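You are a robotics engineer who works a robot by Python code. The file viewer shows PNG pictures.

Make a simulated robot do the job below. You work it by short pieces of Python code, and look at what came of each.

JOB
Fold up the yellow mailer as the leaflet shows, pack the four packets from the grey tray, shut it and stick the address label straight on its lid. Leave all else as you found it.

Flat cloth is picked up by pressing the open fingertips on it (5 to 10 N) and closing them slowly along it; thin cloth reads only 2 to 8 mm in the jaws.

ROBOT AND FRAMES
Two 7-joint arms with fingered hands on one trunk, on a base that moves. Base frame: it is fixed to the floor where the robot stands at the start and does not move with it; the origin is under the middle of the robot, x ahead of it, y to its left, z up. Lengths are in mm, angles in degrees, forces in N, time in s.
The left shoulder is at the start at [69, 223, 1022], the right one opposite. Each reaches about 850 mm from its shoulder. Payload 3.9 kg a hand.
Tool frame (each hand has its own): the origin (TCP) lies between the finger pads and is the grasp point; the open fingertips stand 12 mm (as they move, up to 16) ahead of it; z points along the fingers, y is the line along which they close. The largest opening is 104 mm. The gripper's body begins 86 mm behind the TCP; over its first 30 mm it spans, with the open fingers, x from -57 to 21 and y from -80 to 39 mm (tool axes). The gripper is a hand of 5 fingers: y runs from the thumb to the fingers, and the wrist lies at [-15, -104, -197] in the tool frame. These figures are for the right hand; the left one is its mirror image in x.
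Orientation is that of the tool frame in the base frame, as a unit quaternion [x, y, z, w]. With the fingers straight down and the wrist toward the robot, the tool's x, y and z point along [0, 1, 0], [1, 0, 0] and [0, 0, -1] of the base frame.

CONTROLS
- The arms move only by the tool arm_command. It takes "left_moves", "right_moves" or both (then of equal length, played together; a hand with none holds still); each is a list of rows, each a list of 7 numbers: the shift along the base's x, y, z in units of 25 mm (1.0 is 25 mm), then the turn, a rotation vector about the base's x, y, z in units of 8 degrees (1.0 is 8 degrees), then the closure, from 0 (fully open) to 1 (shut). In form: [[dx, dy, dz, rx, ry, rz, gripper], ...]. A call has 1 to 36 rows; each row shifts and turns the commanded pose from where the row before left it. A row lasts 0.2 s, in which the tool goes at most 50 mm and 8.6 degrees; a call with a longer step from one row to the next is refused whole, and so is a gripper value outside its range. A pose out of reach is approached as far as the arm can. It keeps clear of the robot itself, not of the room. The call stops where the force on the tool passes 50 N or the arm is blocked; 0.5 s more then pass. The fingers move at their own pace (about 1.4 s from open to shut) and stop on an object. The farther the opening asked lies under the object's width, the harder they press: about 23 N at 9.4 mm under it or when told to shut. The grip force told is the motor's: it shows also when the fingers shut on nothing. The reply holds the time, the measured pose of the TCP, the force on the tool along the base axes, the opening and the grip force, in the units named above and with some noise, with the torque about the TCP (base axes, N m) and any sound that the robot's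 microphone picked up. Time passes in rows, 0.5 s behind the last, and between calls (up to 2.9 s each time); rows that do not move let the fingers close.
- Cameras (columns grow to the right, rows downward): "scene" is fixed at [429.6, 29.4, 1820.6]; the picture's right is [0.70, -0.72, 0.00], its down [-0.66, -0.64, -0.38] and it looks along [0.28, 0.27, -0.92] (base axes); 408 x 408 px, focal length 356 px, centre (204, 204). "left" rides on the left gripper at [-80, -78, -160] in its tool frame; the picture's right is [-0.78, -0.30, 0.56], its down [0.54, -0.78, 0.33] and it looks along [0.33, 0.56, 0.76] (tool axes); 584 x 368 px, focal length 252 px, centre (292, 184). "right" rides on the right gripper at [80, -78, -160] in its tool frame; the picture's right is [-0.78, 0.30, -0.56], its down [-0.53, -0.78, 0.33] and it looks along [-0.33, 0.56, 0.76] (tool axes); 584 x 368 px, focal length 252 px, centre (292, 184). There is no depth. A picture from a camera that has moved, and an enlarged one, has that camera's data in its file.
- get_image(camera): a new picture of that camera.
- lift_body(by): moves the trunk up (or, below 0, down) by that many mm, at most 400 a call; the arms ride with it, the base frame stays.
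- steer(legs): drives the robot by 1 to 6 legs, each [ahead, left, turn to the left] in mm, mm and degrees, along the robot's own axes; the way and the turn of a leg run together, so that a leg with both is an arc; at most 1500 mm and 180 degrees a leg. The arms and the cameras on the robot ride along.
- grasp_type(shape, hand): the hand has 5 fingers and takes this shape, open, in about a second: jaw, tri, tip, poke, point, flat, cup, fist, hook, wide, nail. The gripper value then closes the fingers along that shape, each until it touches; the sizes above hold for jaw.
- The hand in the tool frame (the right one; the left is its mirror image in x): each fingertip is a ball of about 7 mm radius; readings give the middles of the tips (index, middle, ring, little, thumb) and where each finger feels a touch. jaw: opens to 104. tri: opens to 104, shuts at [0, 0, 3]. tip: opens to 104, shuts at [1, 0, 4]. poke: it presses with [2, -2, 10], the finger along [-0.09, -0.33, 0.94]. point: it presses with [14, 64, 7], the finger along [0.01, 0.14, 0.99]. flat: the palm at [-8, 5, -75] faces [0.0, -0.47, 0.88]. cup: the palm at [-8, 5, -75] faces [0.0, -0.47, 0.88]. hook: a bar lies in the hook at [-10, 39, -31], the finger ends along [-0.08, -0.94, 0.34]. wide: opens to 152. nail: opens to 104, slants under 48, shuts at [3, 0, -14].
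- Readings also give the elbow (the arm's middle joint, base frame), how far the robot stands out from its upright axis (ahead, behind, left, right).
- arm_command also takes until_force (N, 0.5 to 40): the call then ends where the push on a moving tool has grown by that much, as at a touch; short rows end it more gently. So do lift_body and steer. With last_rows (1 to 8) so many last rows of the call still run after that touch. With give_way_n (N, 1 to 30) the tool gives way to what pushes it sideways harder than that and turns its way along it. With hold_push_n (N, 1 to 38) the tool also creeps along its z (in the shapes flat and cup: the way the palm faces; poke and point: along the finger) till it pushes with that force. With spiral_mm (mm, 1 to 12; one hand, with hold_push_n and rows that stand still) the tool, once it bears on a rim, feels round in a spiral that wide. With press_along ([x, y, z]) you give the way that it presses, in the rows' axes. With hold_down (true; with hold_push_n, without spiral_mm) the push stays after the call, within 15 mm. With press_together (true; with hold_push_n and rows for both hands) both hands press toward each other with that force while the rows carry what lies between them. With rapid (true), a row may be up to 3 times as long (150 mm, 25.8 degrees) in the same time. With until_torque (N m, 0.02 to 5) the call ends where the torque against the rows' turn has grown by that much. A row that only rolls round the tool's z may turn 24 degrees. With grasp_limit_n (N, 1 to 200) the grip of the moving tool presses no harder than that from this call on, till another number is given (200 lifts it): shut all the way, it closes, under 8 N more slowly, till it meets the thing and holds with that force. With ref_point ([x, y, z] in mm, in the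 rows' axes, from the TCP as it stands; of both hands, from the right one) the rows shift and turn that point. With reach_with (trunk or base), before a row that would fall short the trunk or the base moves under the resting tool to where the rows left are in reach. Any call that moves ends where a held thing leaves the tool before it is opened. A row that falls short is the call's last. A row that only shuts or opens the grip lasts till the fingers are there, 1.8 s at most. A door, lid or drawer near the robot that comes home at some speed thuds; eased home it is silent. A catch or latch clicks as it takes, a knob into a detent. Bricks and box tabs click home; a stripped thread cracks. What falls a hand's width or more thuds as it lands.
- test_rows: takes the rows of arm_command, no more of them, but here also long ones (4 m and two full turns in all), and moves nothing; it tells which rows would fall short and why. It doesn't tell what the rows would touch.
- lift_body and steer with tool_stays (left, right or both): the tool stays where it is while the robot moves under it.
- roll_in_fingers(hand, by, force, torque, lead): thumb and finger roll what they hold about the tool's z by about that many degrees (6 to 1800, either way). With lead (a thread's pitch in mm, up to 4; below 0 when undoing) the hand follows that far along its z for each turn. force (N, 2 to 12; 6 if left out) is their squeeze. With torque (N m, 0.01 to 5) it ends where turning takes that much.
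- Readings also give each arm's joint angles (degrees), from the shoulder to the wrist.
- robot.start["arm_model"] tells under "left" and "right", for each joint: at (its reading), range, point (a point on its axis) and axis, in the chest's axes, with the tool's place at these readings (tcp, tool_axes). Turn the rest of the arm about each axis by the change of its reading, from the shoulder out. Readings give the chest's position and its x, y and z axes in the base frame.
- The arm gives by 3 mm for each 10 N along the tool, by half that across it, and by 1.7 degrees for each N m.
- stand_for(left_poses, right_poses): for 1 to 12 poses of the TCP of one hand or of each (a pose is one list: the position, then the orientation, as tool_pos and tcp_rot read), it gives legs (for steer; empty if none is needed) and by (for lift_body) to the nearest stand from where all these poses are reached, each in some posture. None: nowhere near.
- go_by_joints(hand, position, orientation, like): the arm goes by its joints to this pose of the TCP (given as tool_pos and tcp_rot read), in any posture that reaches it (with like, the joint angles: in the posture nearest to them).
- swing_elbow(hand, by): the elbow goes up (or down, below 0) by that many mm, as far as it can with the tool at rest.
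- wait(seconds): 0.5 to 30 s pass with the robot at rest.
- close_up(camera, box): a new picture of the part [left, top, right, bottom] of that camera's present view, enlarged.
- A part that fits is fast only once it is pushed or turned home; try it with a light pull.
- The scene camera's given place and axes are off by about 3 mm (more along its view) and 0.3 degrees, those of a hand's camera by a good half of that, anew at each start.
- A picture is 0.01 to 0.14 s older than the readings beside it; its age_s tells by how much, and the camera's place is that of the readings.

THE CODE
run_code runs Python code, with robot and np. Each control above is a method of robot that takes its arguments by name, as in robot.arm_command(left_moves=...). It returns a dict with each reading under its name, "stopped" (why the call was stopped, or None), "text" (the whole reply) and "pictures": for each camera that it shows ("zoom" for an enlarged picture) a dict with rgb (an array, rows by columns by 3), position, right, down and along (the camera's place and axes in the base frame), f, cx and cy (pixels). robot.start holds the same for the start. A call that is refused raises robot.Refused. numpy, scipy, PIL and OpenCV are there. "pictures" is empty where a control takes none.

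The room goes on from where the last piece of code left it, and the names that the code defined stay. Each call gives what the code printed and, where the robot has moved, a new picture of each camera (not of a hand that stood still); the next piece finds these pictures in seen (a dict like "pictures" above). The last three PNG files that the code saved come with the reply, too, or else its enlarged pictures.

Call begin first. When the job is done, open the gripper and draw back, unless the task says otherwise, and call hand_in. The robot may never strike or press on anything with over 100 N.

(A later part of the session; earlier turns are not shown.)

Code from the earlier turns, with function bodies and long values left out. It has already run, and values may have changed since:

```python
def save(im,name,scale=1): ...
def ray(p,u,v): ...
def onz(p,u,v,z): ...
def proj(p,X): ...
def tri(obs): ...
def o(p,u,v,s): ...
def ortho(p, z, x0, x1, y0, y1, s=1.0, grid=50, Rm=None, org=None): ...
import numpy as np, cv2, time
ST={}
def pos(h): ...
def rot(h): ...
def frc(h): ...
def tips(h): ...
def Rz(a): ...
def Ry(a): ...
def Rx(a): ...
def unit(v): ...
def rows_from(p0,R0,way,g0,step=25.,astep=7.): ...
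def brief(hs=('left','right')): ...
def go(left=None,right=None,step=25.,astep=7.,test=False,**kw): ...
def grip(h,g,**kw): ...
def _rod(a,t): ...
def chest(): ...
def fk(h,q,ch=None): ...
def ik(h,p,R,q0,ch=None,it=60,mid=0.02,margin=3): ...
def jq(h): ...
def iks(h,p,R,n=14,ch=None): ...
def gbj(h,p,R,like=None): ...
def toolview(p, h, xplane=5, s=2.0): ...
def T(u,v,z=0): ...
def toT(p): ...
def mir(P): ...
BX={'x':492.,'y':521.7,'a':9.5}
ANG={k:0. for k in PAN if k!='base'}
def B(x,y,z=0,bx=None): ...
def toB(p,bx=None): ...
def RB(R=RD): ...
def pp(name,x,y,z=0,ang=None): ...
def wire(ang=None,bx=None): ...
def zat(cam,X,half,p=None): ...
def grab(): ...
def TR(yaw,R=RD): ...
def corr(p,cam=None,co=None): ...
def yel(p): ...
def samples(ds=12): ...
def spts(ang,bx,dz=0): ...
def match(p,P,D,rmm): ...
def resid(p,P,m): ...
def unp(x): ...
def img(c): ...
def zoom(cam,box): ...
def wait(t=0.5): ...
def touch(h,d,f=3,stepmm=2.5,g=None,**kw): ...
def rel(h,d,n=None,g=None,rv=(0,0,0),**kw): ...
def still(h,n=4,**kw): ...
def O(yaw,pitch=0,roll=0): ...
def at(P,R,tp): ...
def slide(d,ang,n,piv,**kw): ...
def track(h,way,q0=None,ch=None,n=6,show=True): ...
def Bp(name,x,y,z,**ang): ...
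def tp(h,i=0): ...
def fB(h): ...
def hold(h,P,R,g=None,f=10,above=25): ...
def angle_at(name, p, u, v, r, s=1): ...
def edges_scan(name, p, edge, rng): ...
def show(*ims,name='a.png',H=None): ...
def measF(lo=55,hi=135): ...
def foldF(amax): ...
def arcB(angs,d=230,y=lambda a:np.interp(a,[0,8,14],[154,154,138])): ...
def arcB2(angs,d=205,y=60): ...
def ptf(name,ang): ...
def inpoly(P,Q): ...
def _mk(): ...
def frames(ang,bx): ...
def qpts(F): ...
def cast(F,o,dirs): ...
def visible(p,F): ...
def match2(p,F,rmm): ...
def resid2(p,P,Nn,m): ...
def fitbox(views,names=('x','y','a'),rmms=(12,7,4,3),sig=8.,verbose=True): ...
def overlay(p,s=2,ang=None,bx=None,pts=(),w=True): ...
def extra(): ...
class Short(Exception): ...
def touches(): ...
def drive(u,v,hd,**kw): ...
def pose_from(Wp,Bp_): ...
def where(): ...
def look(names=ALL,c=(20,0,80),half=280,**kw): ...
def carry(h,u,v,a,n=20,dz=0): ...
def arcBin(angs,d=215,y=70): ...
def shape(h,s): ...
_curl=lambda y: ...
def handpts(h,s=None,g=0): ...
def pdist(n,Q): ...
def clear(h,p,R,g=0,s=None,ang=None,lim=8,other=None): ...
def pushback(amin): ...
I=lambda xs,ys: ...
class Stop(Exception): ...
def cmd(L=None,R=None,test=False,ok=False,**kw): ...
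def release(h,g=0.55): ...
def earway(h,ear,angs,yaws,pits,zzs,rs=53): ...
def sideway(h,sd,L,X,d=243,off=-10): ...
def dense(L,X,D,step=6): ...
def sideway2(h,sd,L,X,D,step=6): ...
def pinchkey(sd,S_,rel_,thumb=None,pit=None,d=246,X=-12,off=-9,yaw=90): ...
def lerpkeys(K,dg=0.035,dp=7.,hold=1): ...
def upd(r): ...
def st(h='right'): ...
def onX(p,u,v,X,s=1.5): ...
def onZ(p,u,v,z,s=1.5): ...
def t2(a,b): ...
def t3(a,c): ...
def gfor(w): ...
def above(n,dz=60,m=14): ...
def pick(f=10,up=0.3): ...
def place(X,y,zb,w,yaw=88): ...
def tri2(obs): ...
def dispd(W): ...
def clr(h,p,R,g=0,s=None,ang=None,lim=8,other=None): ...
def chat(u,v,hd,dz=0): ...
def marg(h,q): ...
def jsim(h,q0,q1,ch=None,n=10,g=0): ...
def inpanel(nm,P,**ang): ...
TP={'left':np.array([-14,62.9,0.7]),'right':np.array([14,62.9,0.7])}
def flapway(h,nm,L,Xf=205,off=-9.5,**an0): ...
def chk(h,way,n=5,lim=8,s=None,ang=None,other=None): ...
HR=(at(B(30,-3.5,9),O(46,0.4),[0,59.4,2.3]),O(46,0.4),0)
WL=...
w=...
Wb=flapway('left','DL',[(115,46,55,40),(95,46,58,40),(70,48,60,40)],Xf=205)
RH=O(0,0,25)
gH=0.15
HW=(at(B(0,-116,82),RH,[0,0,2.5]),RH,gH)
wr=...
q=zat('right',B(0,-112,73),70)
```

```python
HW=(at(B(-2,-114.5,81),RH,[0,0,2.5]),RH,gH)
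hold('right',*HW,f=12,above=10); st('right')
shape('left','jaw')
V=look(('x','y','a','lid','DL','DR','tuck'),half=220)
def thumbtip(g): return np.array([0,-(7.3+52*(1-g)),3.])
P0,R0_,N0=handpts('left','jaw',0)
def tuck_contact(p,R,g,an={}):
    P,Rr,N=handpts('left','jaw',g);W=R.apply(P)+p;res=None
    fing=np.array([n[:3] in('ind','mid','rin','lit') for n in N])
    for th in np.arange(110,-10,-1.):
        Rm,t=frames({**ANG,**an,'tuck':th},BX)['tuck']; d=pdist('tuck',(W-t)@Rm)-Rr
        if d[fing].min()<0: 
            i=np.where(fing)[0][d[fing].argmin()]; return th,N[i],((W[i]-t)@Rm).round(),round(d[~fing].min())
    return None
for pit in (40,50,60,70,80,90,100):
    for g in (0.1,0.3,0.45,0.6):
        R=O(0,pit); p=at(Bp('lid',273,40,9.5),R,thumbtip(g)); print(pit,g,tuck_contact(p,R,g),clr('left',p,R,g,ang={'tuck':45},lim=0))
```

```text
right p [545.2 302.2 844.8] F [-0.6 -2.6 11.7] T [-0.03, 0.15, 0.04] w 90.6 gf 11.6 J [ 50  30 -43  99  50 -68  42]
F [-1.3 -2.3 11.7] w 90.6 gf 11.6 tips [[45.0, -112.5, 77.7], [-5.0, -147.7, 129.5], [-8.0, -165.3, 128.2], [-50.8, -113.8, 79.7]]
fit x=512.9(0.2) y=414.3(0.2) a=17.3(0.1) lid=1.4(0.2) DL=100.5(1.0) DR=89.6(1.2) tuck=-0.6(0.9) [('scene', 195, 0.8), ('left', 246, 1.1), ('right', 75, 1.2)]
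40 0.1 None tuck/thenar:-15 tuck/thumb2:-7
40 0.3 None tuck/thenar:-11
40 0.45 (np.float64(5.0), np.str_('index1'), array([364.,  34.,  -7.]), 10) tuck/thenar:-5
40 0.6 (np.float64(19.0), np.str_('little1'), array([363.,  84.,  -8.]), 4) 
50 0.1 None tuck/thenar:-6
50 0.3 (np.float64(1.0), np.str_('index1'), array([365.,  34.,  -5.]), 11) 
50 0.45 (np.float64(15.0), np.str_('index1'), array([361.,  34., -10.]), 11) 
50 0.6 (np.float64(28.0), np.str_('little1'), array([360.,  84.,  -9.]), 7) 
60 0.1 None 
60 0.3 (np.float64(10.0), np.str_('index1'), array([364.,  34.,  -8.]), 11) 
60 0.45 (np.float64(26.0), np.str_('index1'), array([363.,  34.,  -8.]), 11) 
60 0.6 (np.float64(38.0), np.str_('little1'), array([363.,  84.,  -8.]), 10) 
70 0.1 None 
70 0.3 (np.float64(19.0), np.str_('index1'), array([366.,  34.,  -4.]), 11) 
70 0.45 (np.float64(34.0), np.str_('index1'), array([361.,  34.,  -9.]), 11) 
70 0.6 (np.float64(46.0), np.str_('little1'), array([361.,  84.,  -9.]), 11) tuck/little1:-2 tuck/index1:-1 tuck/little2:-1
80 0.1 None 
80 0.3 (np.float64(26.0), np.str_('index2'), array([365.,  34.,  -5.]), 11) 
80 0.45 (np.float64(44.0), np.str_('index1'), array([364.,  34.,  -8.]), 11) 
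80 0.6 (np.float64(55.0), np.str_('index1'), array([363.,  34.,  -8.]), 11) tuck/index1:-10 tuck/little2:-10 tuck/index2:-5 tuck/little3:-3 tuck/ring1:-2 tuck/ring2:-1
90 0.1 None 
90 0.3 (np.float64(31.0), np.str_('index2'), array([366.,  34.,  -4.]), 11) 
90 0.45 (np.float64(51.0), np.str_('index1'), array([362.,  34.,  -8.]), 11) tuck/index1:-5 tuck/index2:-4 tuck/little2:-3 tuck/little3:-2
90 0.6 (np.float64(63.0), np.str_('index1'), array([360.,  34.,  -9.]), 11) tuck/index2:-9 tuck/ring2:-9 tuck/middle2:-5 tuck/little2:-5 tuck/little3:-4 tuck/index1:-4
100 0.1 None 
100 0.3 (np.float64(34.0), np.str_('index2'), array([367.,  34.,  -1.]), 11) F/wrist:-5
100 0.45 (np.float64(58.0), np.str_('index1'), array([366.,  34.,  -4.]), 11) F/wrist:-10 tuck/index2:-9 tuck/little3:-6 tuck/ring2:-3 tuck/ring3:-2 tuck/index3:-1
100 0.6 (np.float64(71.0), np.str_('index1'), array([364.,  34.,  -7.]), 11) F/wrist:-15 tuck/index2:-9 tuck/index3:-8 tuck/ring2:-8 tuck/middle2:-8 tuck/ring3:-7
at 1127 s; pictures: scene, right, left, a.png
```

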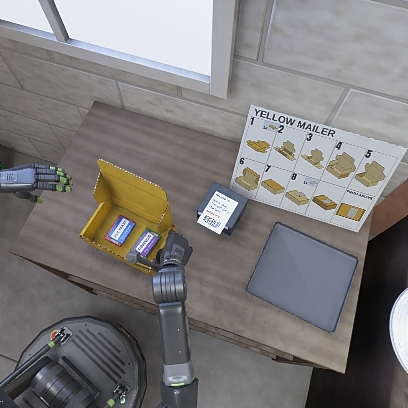

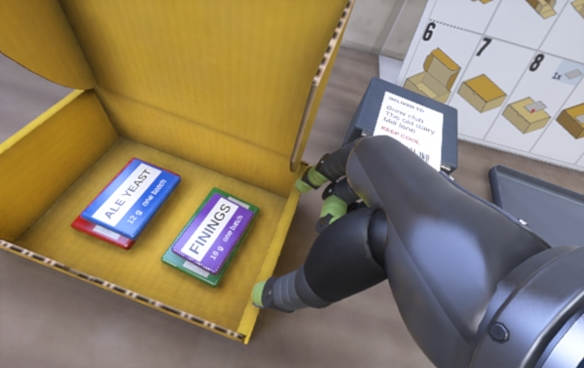

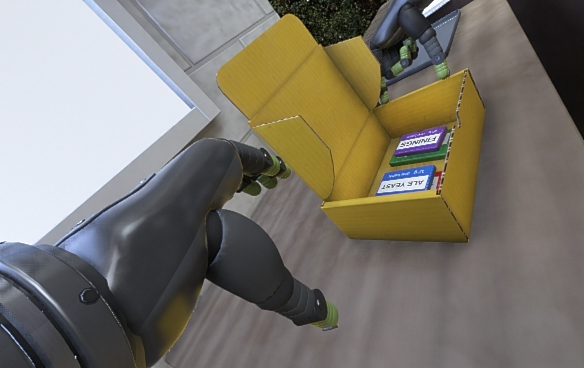

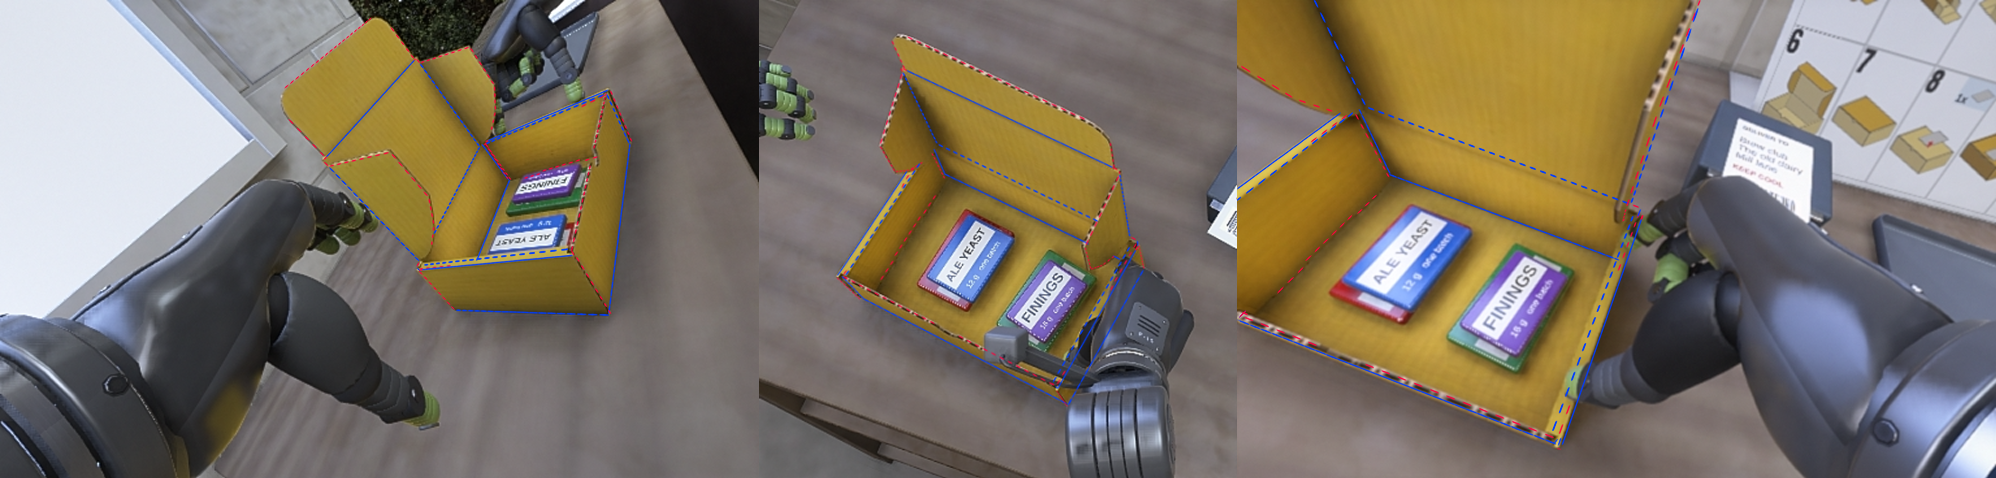

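```python
def tuckkey(th,dl,g=0.9,r=22,y=46,off=0,**an0):
    an={**an0,'tuck':th}; A={**ANG,**an}; pit=A['B']+A['lid']-90+th+dl; R=O(0,pit)
    return (at(Bp('tuck',291+r,y,off,**an),R,[0,0,3.5]),R,g,an,pit)
for dl in (0,8,12,16,20,24,28):
    k=tuckkey(0,dl); print(dl,clr('left',*k[:3],ang=k[3],lim=6))
K=[tuckkey(th,20) for th in (0,15,30,45,60,75)]
for k in K: print(k[3],round(k[4]),toB(k[0]).round(),clr('left',*k[:3],ang=k[3],lim=1),'|',[x for x in clr('left',*k[:3],ang={'tuck':-90},lim=25).split(' ') if x[:4]!='tuck'])
k0=tuckkey(0,8,g=0.6)
wl=[(B(-60,200,230),O(-30,20),0.6),(B(-10,80,310),O(-5,10),0.6),(k0[0]+[0,0,75],k0[1],0.6),k0[:3]]
chk('left',wl,lim=12)
track('left',wl+K);
```

```text
0 tuck/index3:3 tuck/middle3:3 tuck/thumb3:4 tuck/ring3:4 tuck/little3:6
8 tuck/index3:3 tuck/middle3:3 tuck/little3:3 tuck/ring3:3 tuck/thumb3:4 tuck/little2:4
12 tuck/little2:2 tuck/little3:2 tuck/index3:3 tuck/middle3:3 tuck/ring3:3 tuck/index2:3
16 tuck/little2:-1 tuck/little3:0 tuck/index1:2 tuck/index2:2 tuck/ring3:3 tuck/index3:3
20 tuck/little2:-4 tuck/little3:-3 tuck/index1:-1 tuck/index2:-1 tuck/index3:2 tuck/ring3:2
24 tuck/little2:-6 tuck/little3:-5 tuck/index1:-4 tuck/index2:-4 tuck/index3:1 tuck/ring3:2
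28 tuck/little2:-9 tuck/little3:-8 tuck/index1:-7 tuck/index2:-7 tuck/ring2:-1 tuck/index3:0
{'tuck': 0} 17 [ 86.  46. 241.] tuck/little2:-4 tuck/little3:-3 tuck/index1:-1 tuck/index2:-1 | ['lid/thumb3:12', 'lid/middle3:19', 'lid/index3:19']
{'tuck': 15} 32 [ 79.  46. 241.] tuck/little2:-4 tuck/little3:-3 tuck/index1:-1 tuck/index2:-1 | ['lid/thumb3:12', 'lid/middle3:19', 'lid/index3:19']
{'tuck': 30} 47 [ 73.  46. 238.] tuck/little2:-4 tuck/little3:-3 tuck/index1:-1 tuck/index2:-1 | ['lid/thumb3:12', 'lid/middle3:19', 'lid/index3:19']
{'tuck': 45} 62 [ 68.  46. 234.] tuck/little2:-4 tuck/little3:-3 tuck/index1:-1 tuck/index2:-1 | ['lid/thumb3:12', 'lid/middle3:19', 'lid/index3:19']
{'tuck': 60} 77 [ 64.  46. 229.] tuck/little2:-4 tuck/little3:-3 tuck/index1:-1 tuck/index2:-1 | ['lid/thumb3:12', 'lid/middle3:19', 'lid/index3:19']
{'tuck': 75} 92 [ 61.  46. 223.] tuck/little2:-4 tuck/little3:-3 tuck/index1:-1 tuck/index2:-1 | ['lid/thumb3:11', 'F/wrist:16', 'lid/middle3:19', 'lid/index3:19']
  left [-60. 200. 230.] []
  left [-10.  80. 310.] []
  left [ 86.  46. 317.] []
  left [ 86.  46. 242.] []
   ([51, 77, -34, 141, 54, -62, 47], np.float64(0.0), 1064)
   ([110, 38, -81, 116, 61, -96, 80], np.float64(0.0), 1183)
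   ([109, 27, -82, 87, 61, -91, 69], np.float64(0.0), 1185)
   ([99, 28, -81, 92, 53, -89, 73], np.float64(0.0), 1135)
   ([93, 30, -78, 102, 36, -91, 78], np.float64(0.0), 1104)
   ([76, 28, -68, 111, 9, -96, 73], np.float64(0.0), 1024)
   ([44, 13, -41, 115, -30, -82, 48], np.float64(0.0), 873)
   ([33, 11, -39, 114, -51, -64, 55], np.float64(0.0), 832)
   ([29, 14, -43, 108, -76, -57, 77], np.float64(0.0), 825)
   ([34, 19, -54, 97, -95, -66, 99], np.float64(0.0), 843)
at 1127 s; pictures: none, as the robot has not moved
```

```python
wl=[(B(-5,200,250),O(-35,20),0.6),(B(20,90,325),O(-8,10),0.6),(k0[0]+[0,0,70],k0[1],0.6)]
chk('left',wl,lim=14); track('left',wl)
go(left=wl,step=20); brief()
V=look(('x','y','a','lid','DL','DR','tuck'),half=220)
save(overlay(V[1],2.2),'b1.png')
```

```text
left [ -5. 200. 250.] []
  left [ 20.  90. 325.] []
  left [ 86.  46. 312.] []
   ([59, 71, -38, 127, 64, -59, 31], np.float64(0.0), 1057)
   ([107, 40, -77, 111, 61, -93, 70], np.float64(0.0), 1173)
   ([108, 27, -81, 88, 60, -91, 70], np.float64(0.0), 1181)
left p [ 580.9  485.3 1071.9] F [-0.5  0.2 -0.2] T [0.01, 0.03, -0.02] w 42.3 gf 0.1 J [  95   24  -63   89   47 -101   62]
right p [545.7 301.2 844.3] F [ 2.3 -1.8 11.8] T [-0.07, 0.11, 0.12] w 92.3 gf 9.1 J [ 50  30 -43  99  50 -68  42]
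fit x=512.7(0.3) y=414.6(0.2) a=17.2(0.2) lid=1.4(0.4) DL=99.1(1.0) DR=91.1(0.8) tuck=0.5(1.2) [('scene', 184, 0.9), ('left', 58, 1.2), ('right', 74, 1.3)]
at 1134 s; pictures: scene, right, left, a.png, b1.png
```

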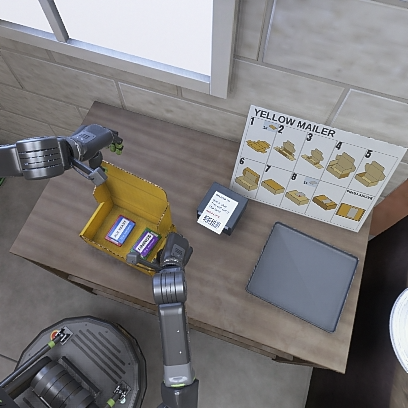

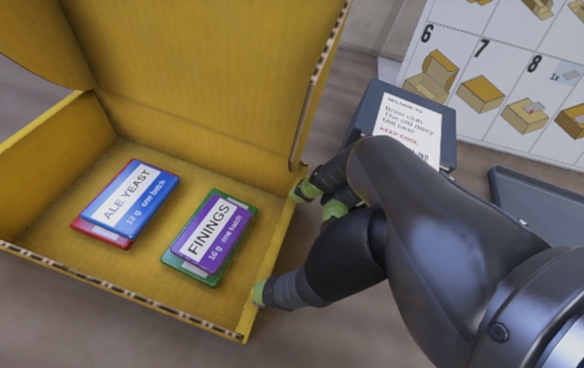

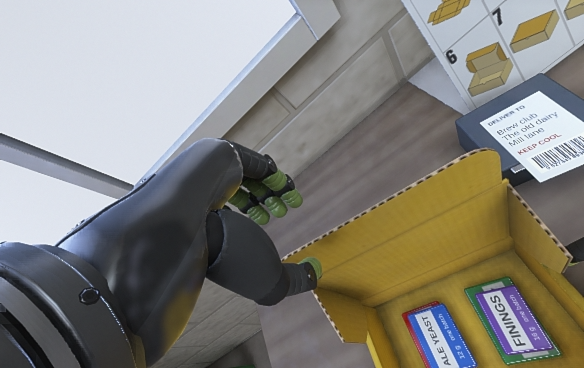

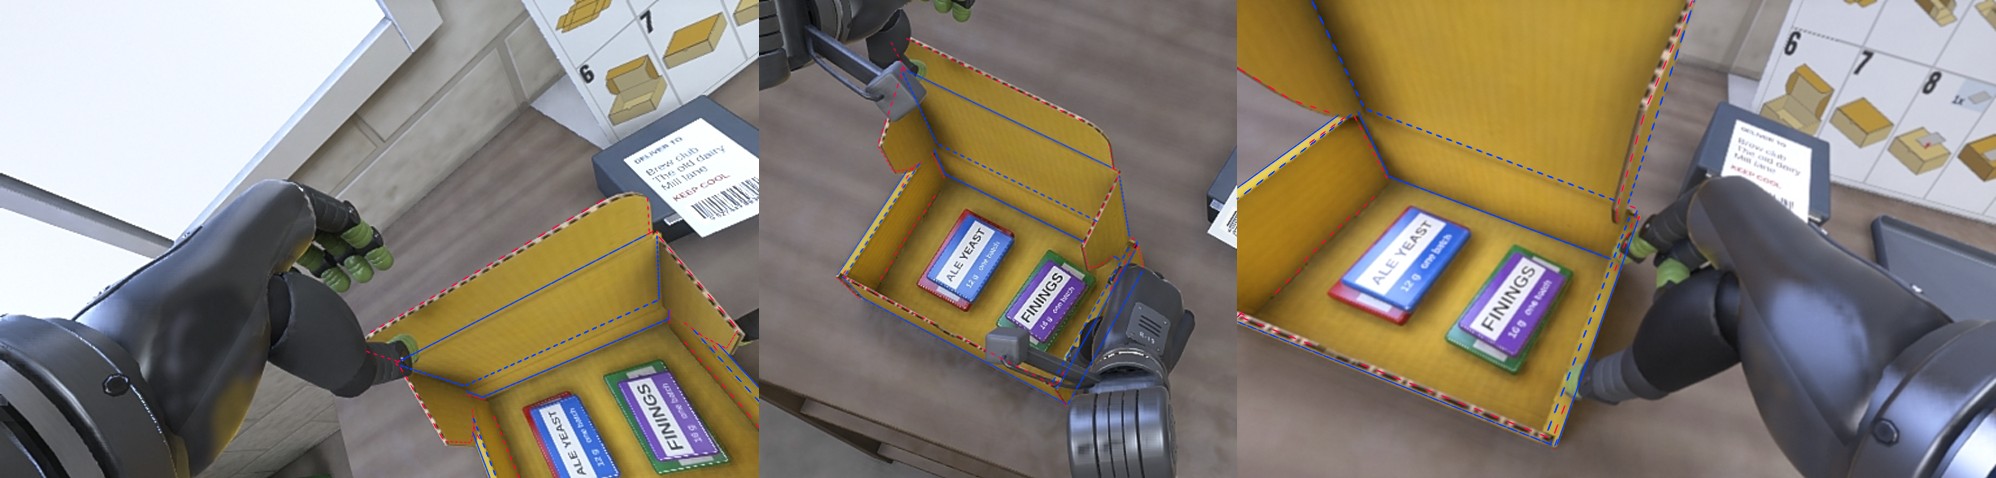

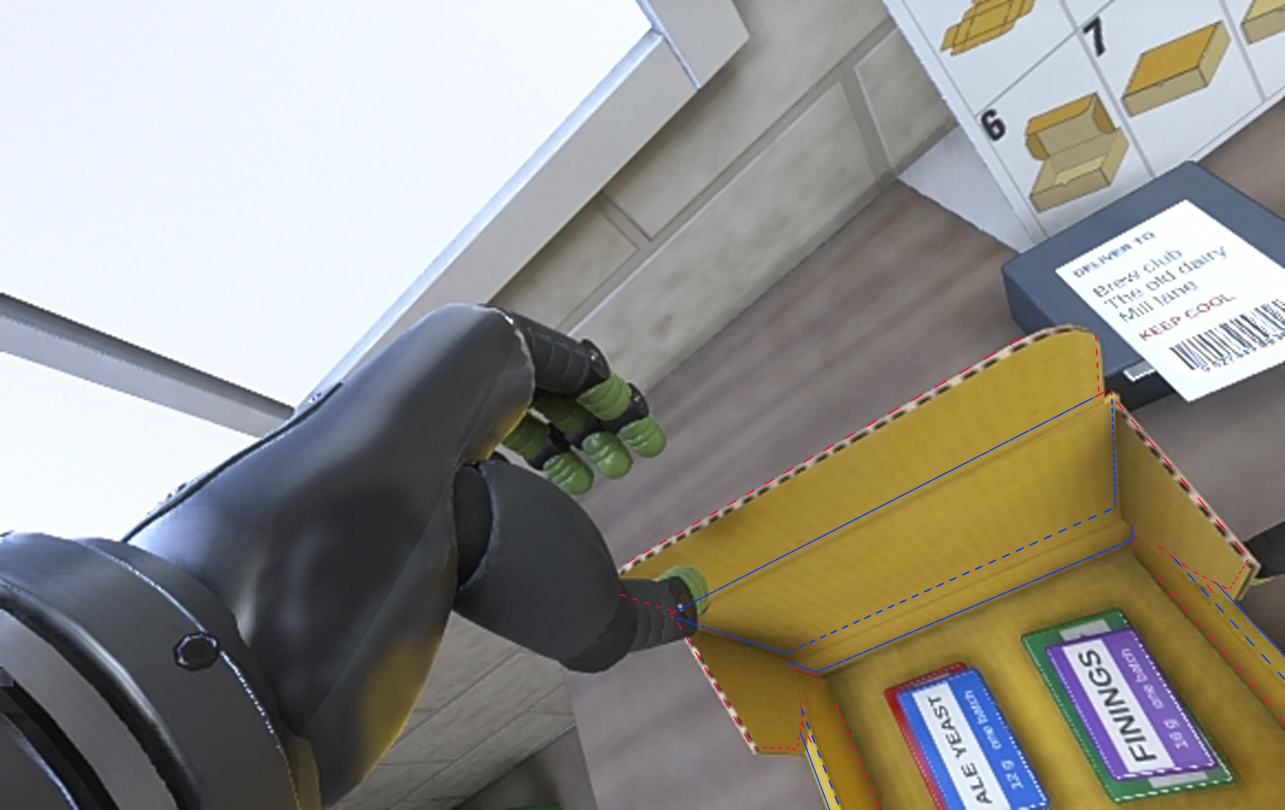

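```python
st('right')
k0=tuckkey(0,8,g=0.6,r=21)
r_=go(left=[k0[:3]],step=5,until_force=3); st('left'); print(r_['stopped'])
if not r_['stopped']:
    grip('left',0.9,grasp_limit_n=200); still('left',2); st('left')
    for th in (0,10,20,35):
        k=tuckkey(th,20,r=21); r_=go(left=[k[:3]],step=5,astep=2.5,until_force=7); print(th,fB('left'),ST['left_torque'],ST['left_gripper_width'],fB('right'),r_['stopped'])
        if r_['stopped']: break
    ANG['tuck']=th
    V=look(('x','y','a','lid','DL','DR','tuck'),half=220); st('right')
```

```text
F [ 1.7 -2.4 11.8] w 92.3 gf 9.1 tips [[35.8, -114.3, 76.8], [-4.9, -151.3, 131.8], [-6.9, -168.1, 131.0], [-47.0, -115.6, 79.7]]
F [ 0.2 -0.2  0. ] w 42.3 gf 0.0 tips [[114.2, 39.1, 242.1], [113.8, 56.0, 241.6], [114.3, 72.2, 246.4], [56.8, 45.0, 237.2]]
None
F [-0.2 -0.3 -0.2] w 10.7 gf 0.0 tips [[97.8, 39.3, 240.0], [96.2, 56.8, 239.6], [97.2, 72.3, 243.3], [72.2, 45.2, 238.6]]
0 [-0.6  0.7 -0.6] [0.03, 0.01, 0.01] 10.7 [-0.4 -2.5 12. ] None
10 [-0.  -0.1  0.8] [0.02, 0.01, -0.03] 10.7 [-0.9 -3.6 11.4] None
20 [-0.6  0.3  3.3] [0.05, 0.14, -0.09] 9.7 [-0.2 -3.3 13. ] None
35 [-1.7 -2.6  7.4] [0.18, 0.31, -0.14] 10.1 [ 1.2 -2.3 11. ] None
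fit x=512.9(0.3) y=415.3(0.3) a=17.0(0.2) lid=4.5(0.3) DL=97.7(1.6) DR=91.2(1.1) tuck=19.7(1.3) [('scene', 125, 1.0), ('left', 29, 0.3), ('right', 80, 1.0)]
F [ 1.2 -2.3 11. ] w 92.5 gf 9.1 tips [[33.1, -114.7, 76.8], [-5.6, -152.6, 131.9], [-7.5, -169.4, 131.1], [-47.2, -116.5, 78.7]]
at 1145 s; pictures: scene, left, a.png
```

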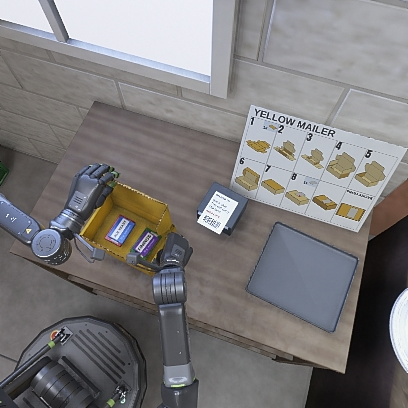

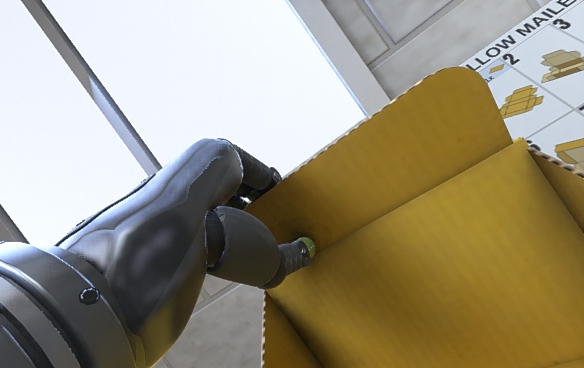

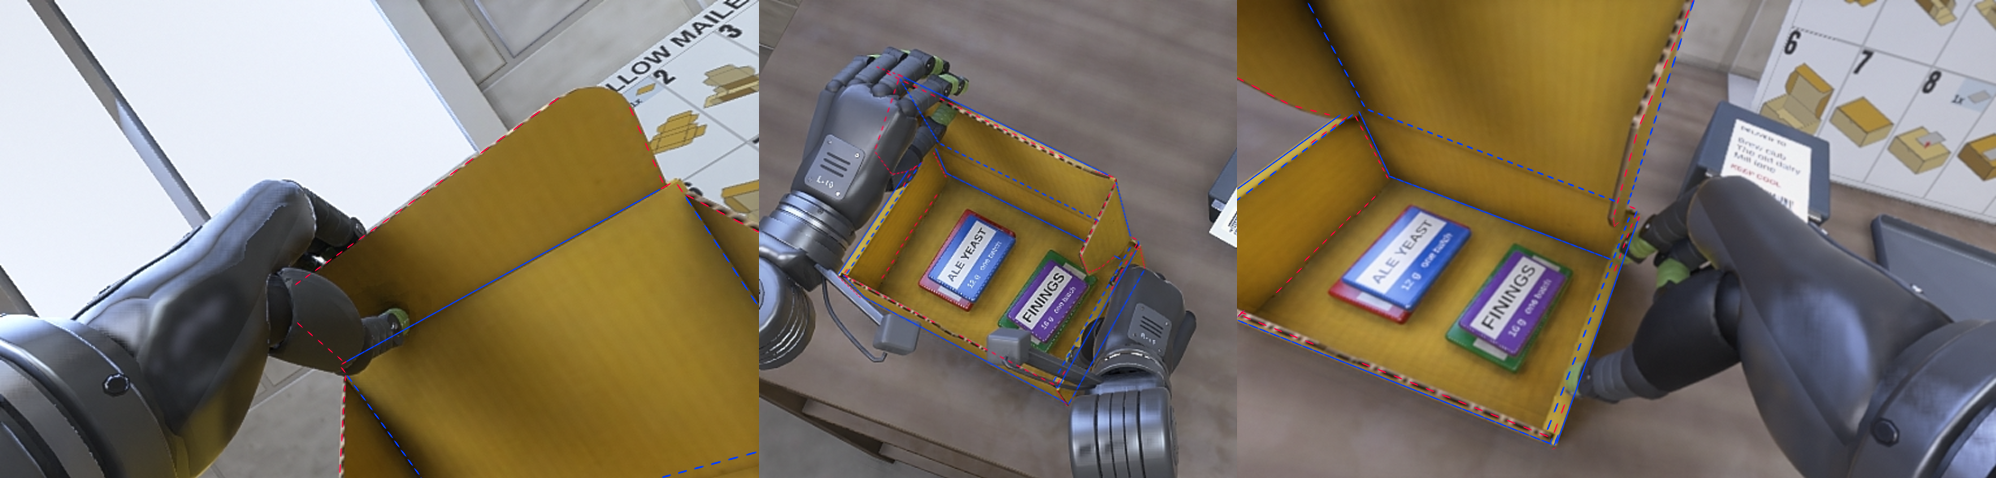

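```python
print([ (k,v) for k,v in ST.items() if 'touch' in k]); print(inpanel('tuck',pos('left')+rot('left').apply([0,0,3.5])), [inpanel('tuck',t).round(1).tolist() for t in tips('left')])
r0=inpanel('tuck',pos('left')+rot('left').apply([0,0,3.5]))
rr=r0[0]-291+2
for th in (25,35,45,55,60):
    k=tuckkey(th,31,r=rr,off=r0[2]); r_=go(left=[k[:3]],step=5,astep=2.5,until_force=6)
    F=fB('left'); a_=np.radians(th); ax=F@[-np.sin(a_),0,np.cos(a_)]
    print(th,round(k[4]),F,round(ax,1),ST['left_torque'],ST['left_gripper_width'],fB('right'),r_['stopped'],clr('left',*k[:3],ang={'tuck':-90},lim=15))
    if ax>4: rr+=1.5
    if r_['stopped']: break
ANG['tuck']=th
V=look(('x','y','a','lid','DL','DR','tuck'),half=220); st('right')
```

```text
[('left_touch', [[-9.2, 20.7, -34.8], None, None, [45.5, 19.2, -30.7], [0.0, -7.4, 6.3]]), ('right_touch', [[-0.5, 37.1, 12.2], None, None, None, [1.0, -48.6, 12.1]])]
[310.8  45.   -1.3] [[316.2, 39.3, -13.1], [316.9, 56.7, -11.1], [320.7, 72.2, -10.3], [332.8, 88.2, -4.8], [303.9, 45.1, 10.6]]
25 57 [-2.1 -1.7  5.9] 6.2 [0.16, 0.32, -0.14] 10.7 [ 0.1 -2.2 11.3] None lid/thumb3:9 tuck/thumb3:9
35 67 [-2.4 -4.5  4.5] 5.1 [0.21, 0.31, -0.13] 11.9 [-0.4 -3.2 11.6] None lid/thumb3:10 tuck/thumb3:10
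45 77 [-2.1 -3.3  2.9] 3.5 [0.24, 0.32, -0.14] 10.9 [ 1.  -3.5 10.8] None lid/thumb3:12 tuck/thumb3:12
55 87 [-0.1  3.3  1. ] 0.7 [0.03, 0.3, -0.13] 12.3 [ 0.9 -4.2 12.7] None lid/thumb3:12 tuck/thumb3:12
60 92 [-1.8  2.9  2. ] 2.6 [0.08, 0.23, -0.2] 12.1 [-0.1 -4.1 11.8] None lid/thumb3:12 tuck/thumb3:12
fit x=513.0(0.3) y=416.8(0.3) a=17.2(0.2) lid=6.1(0.2) DL=98.5(1.3) DR=90.1(1.2) tuck=56.9(1.3) [('scene', 105, 0.9), ('left', 29, 0.3), ('right', 79, 0.9)]
F [-0.1 -4.1 11.8] w 90.6 gf 5.5 tips [[33.3, -115.7, 76.9], [-7.1, -152.2, 131.6], [-8.0, -169.6, 131.6], [-44.8, -116.2, 78.0]]
at 1151 s; pictures: scene, left, a.png
```

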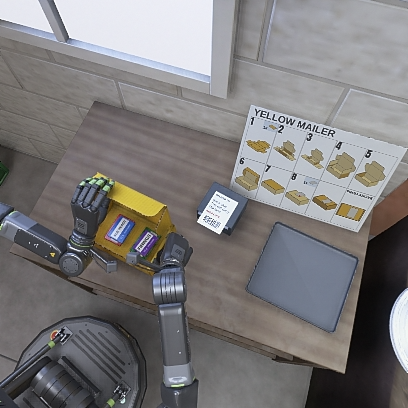

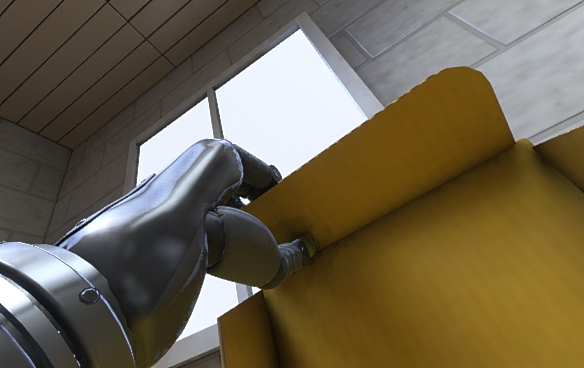

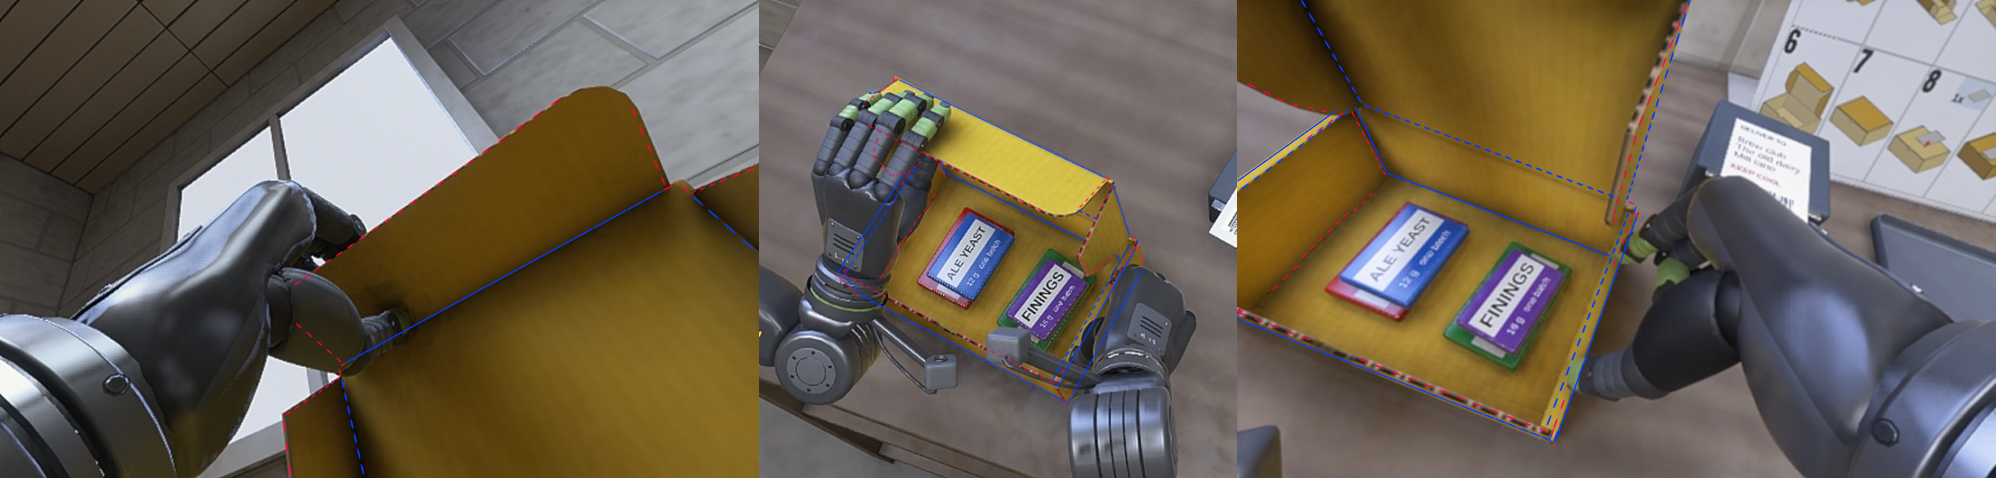

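```python
grip('left',1.0,grasp_limit_n=10); still('left',2); st('left')
r_=go(left=[(pos('left')+Rz(BX['a']).apply([16,0,0]),None,1.0)],step=3,until_force=3); st('left'); print(r_['stopped'])
ANG.update(tuck=68,lid=0)
V=look(('x','y','a','lid','DL','DR','tuck'),half=220); st('right')
```

```text
F [-0.8  2.8  0. ] w 9.9 gf 10.1 tips [[55.7, 39.4, 236.2], [55.6, 54.9, 236.3], [53.1, 71.3, 235.9], [56.0, 43.6, 217.8]]
F [-2.   1.2  0. ] w 7.8 gf 10.4 tips [[72.5, 38.0, 237.4], [71.2, 54.9, 236.5], [69.0, 72.6, 235.5], [71.9, 43.1, 218.5]]
None
fit x=515.6(0.5) y=419.5(0.3) a=16.1(0.2) lid=0.9(0.3) DL=97.8(1.4) DR=86.8(1.5) tuck=60.5(1.4) [('scene', 113, 1.2), ('left', 28, 0.3), ('right', 91, 1.0)]
F [ 1.4 -4.5 11.6] w 90.6 gf 5.6 tips [[32.9, -117.7, 76.0], [-7.5, -154.0, 131.3], [-8.1, -171.5, 131.3], [-46.1, -118.4, 78.9]]
at 1154 s; pictures: scene, left, a.png
```

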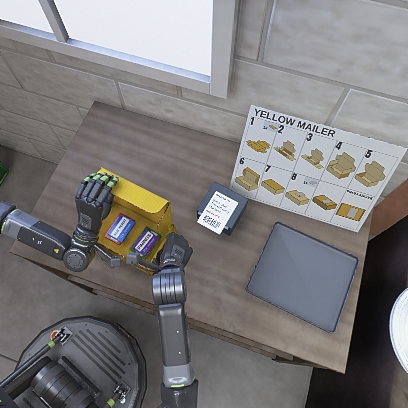

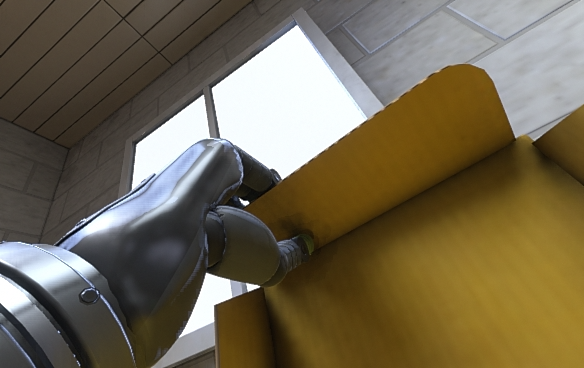

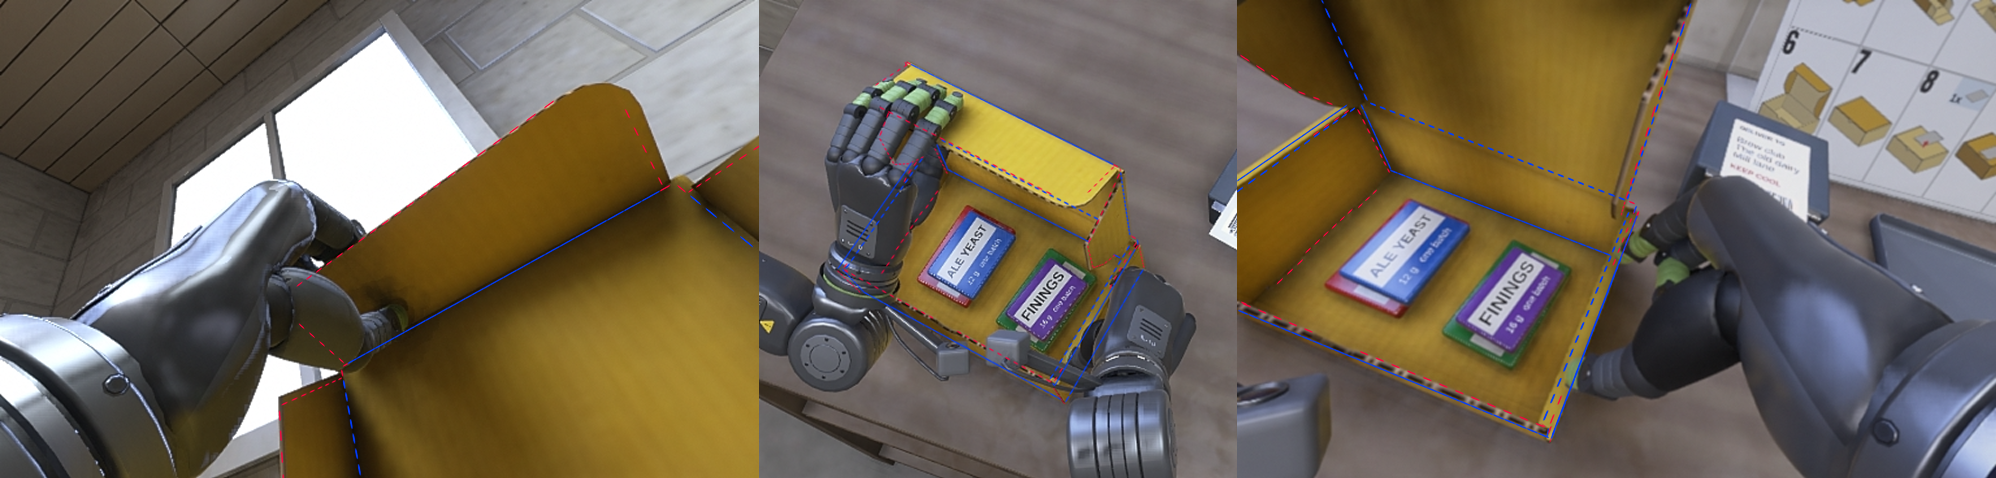

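```python
p0=toB(pos('left')); print(p0)
wl=[(B(*(p0+[-8,0,6])),O(0,85),0.6),(B(*(p0+[-18,0,22])),O(0,72),0.35),(B(-10,50,262),O(0,65),0.35),(B(-25,70,270),O(-10,45),0.35)]
chk('left',wl,ang={'tuck':42},lim=10); track('left',wl)
go(left=[(None,None,0.75,1)],grasp_limit_n=200)
go(left=wl,step=6,astep=4); st('left')
ANG.update(tuck=42,lid=1)
V=look(('x','y','a','lid','DL','DR','tuck'),half=220); st('right')
```

```text
[ 65.4  43.6 228.8]
  left [ 57.  44. 235.] ['tuck/middle2:-9 tuck/middle3:-8 tuck/index2:-8 tuck/ring2:-7 tuck/index3:-7 tuck/ring3:-6', 'tuck/index2:-10 tuck/ring2:-9 tuck/index3:-9 tuck/ring3:-8 tuck/middle2:-7 tuck/middle3:-6', 'tuck/index2:-8 tuck/little3:-7 tuck/index3:-7 tuck/ring2:-6 tuck/ring3:-5 tuck/middle2:-4']
  left [ 47.  44. 251.] ['tuck/index2:-5 tuck/little3:-4 tuck/index3:-4 tuck/ring3:-1 tuck/ring2:0 tuck/middle2:2', 'tuck/index2:0 tuck/index3:1 tuck/little3:1 tuck/ring3:4 tuck/middle3:6 tuck/ring2:6', 'tuck/index2:5 tuck/index3:6 tuck/little3:7 tuck/ring3:9']
  left [-10.  50. 262.] []
  left [-25.  70. 270.] []
   ([31, 19, -48, 105, -84, -59, 88], np.float64(0.0), 836)
   ([29, 13, -41, 116, -63, -58, 63], np.float64(0.0), 825)
   ([25, 9, -41, 129, -55, -67, 46], np.float64(0.0), 812)
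   ([35, 12, -30, 139, -17, -88, 29], np.float64(0.0), 842)
F [-0.5 -0.3  0. ] w 67.4 gf 0.0 tips [[5.7, 57.6, 295.3], [8.5, 74.8, 295.8], [8.8, 91.9, 299.1], [-51.0, 74.4, 236.9]]
fit x=514.8(0.3) y=419.8(0.2) a=16.1(0.2) lid=4.8(0.2) DL=100.5(0.6) DR=89.0(0.6) tuck=41.4(0.5) [('scene', 187, 1.0), ('left', 69, 0.4), ('right', 105, 0.9)]
F [-2.3 -3.2 11.9] w 90.7 gf 5.7 tips [[35.9, -116.0, 77.0], [-6.2, -153.0, 130.9], [-6.8, -170.5, 130.9], [-44.6, -117.2, 78.5]]
at 1161 s; pictures: scene, left, a.png
```

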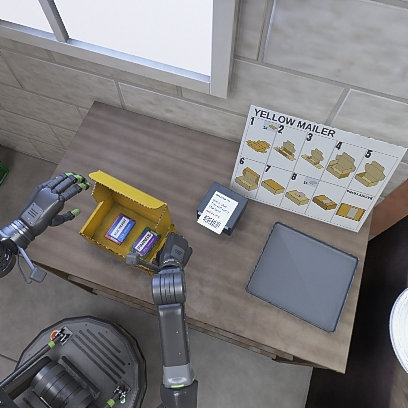

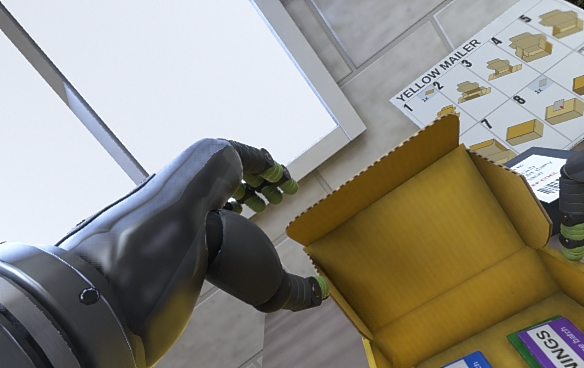

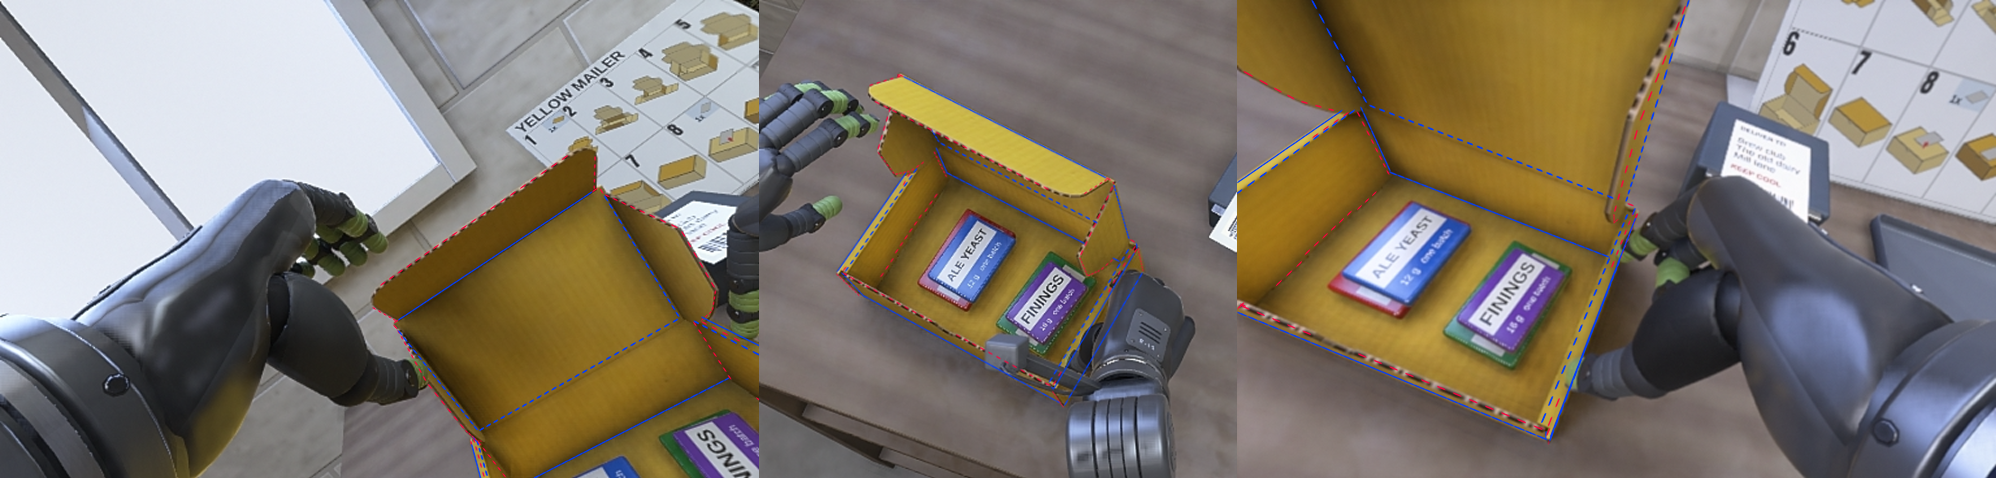

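```python
go(right=[(pos('right')+Rz(BX['a']).apply([0,-8,18]),None,gH)],step=4)
go(left=[(B(-20,110,300),O(-45,15),0.35)],right=[(B(0,-145,115),RH,0)],step=15)
drive(-440,-350,-8,tool_stays='both'); shape('left','point'); brief()
V=look(('x','y','a','B','lid','DL','DR','tuck'),half=220)
def closeway(L,r0=57,y=-30,off=-9):
    W=[];r=r0;prev=None; ax=Rz(BX['a']).apply([0,-1,0])
    for Bb,tot,th,yaw,pit in L:
        R=O(yaw,pit); psi=tot-90+th
        if prev is not None: r-=7.5*(np.radians(psi-prev[0])-(R*prev[1].inv()).as_rotvec()@ax)
        prev=(psi,R); an={'B':Bb,'lid':tot-Bb,'tuck':th}
        W.append((at(Bp('tuck',291+r,y,off,**an),R,TP['left']),R,0,an,r))
    return W
LC=[(86,91,41,-60,5),(89,96,50,-60,6),(90,98,62,-58,9),(90,99,76,-56,13),(90,101,90,-53,18),(89,112,96,-49,24),(88,125,99,-45,30),(86,138,101,-41,36),(86,148,102,-38,41),(86,154,102,-36,44),(86,160,100,-35,45)]
WC=closeway(LC)
HW=(at(B(0,-114.3,81),RH,[0,0,2]),RH,0)
for w in WC: print(toB(w[0]).round(),w[3],round(w[4]),pp('tuck',357,0,0,w[3]).round(),clr('left',*w[:3],ang=w[3],other=HW),'|',clr('right',*HW,ang=w[3],other=w[:3],lim=2))
track('left',WC);
```

```text
STOPPED stopped in row 5 (right hand): the held thing left the tool; the commanded pose is now the measured one
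Traceback (most recent call last):
  File "code145", line 1, in <module>
    go(right=[(pos('right')+Rz(BX['a']).apply([0,-8,18]),None,gH)],step=4)
    ~~^^^^^^^^^^^^^^^^^^^^^^^^^^^^^^^^^^^^^^^^^^^^^^^^^^^^^^^^^^^^^^^^^^^^
Stop: stopped in row 5 (right hand): the held thing left the tool; the commanded pose is now the measured one
at 1162 s; pictures: scene
```

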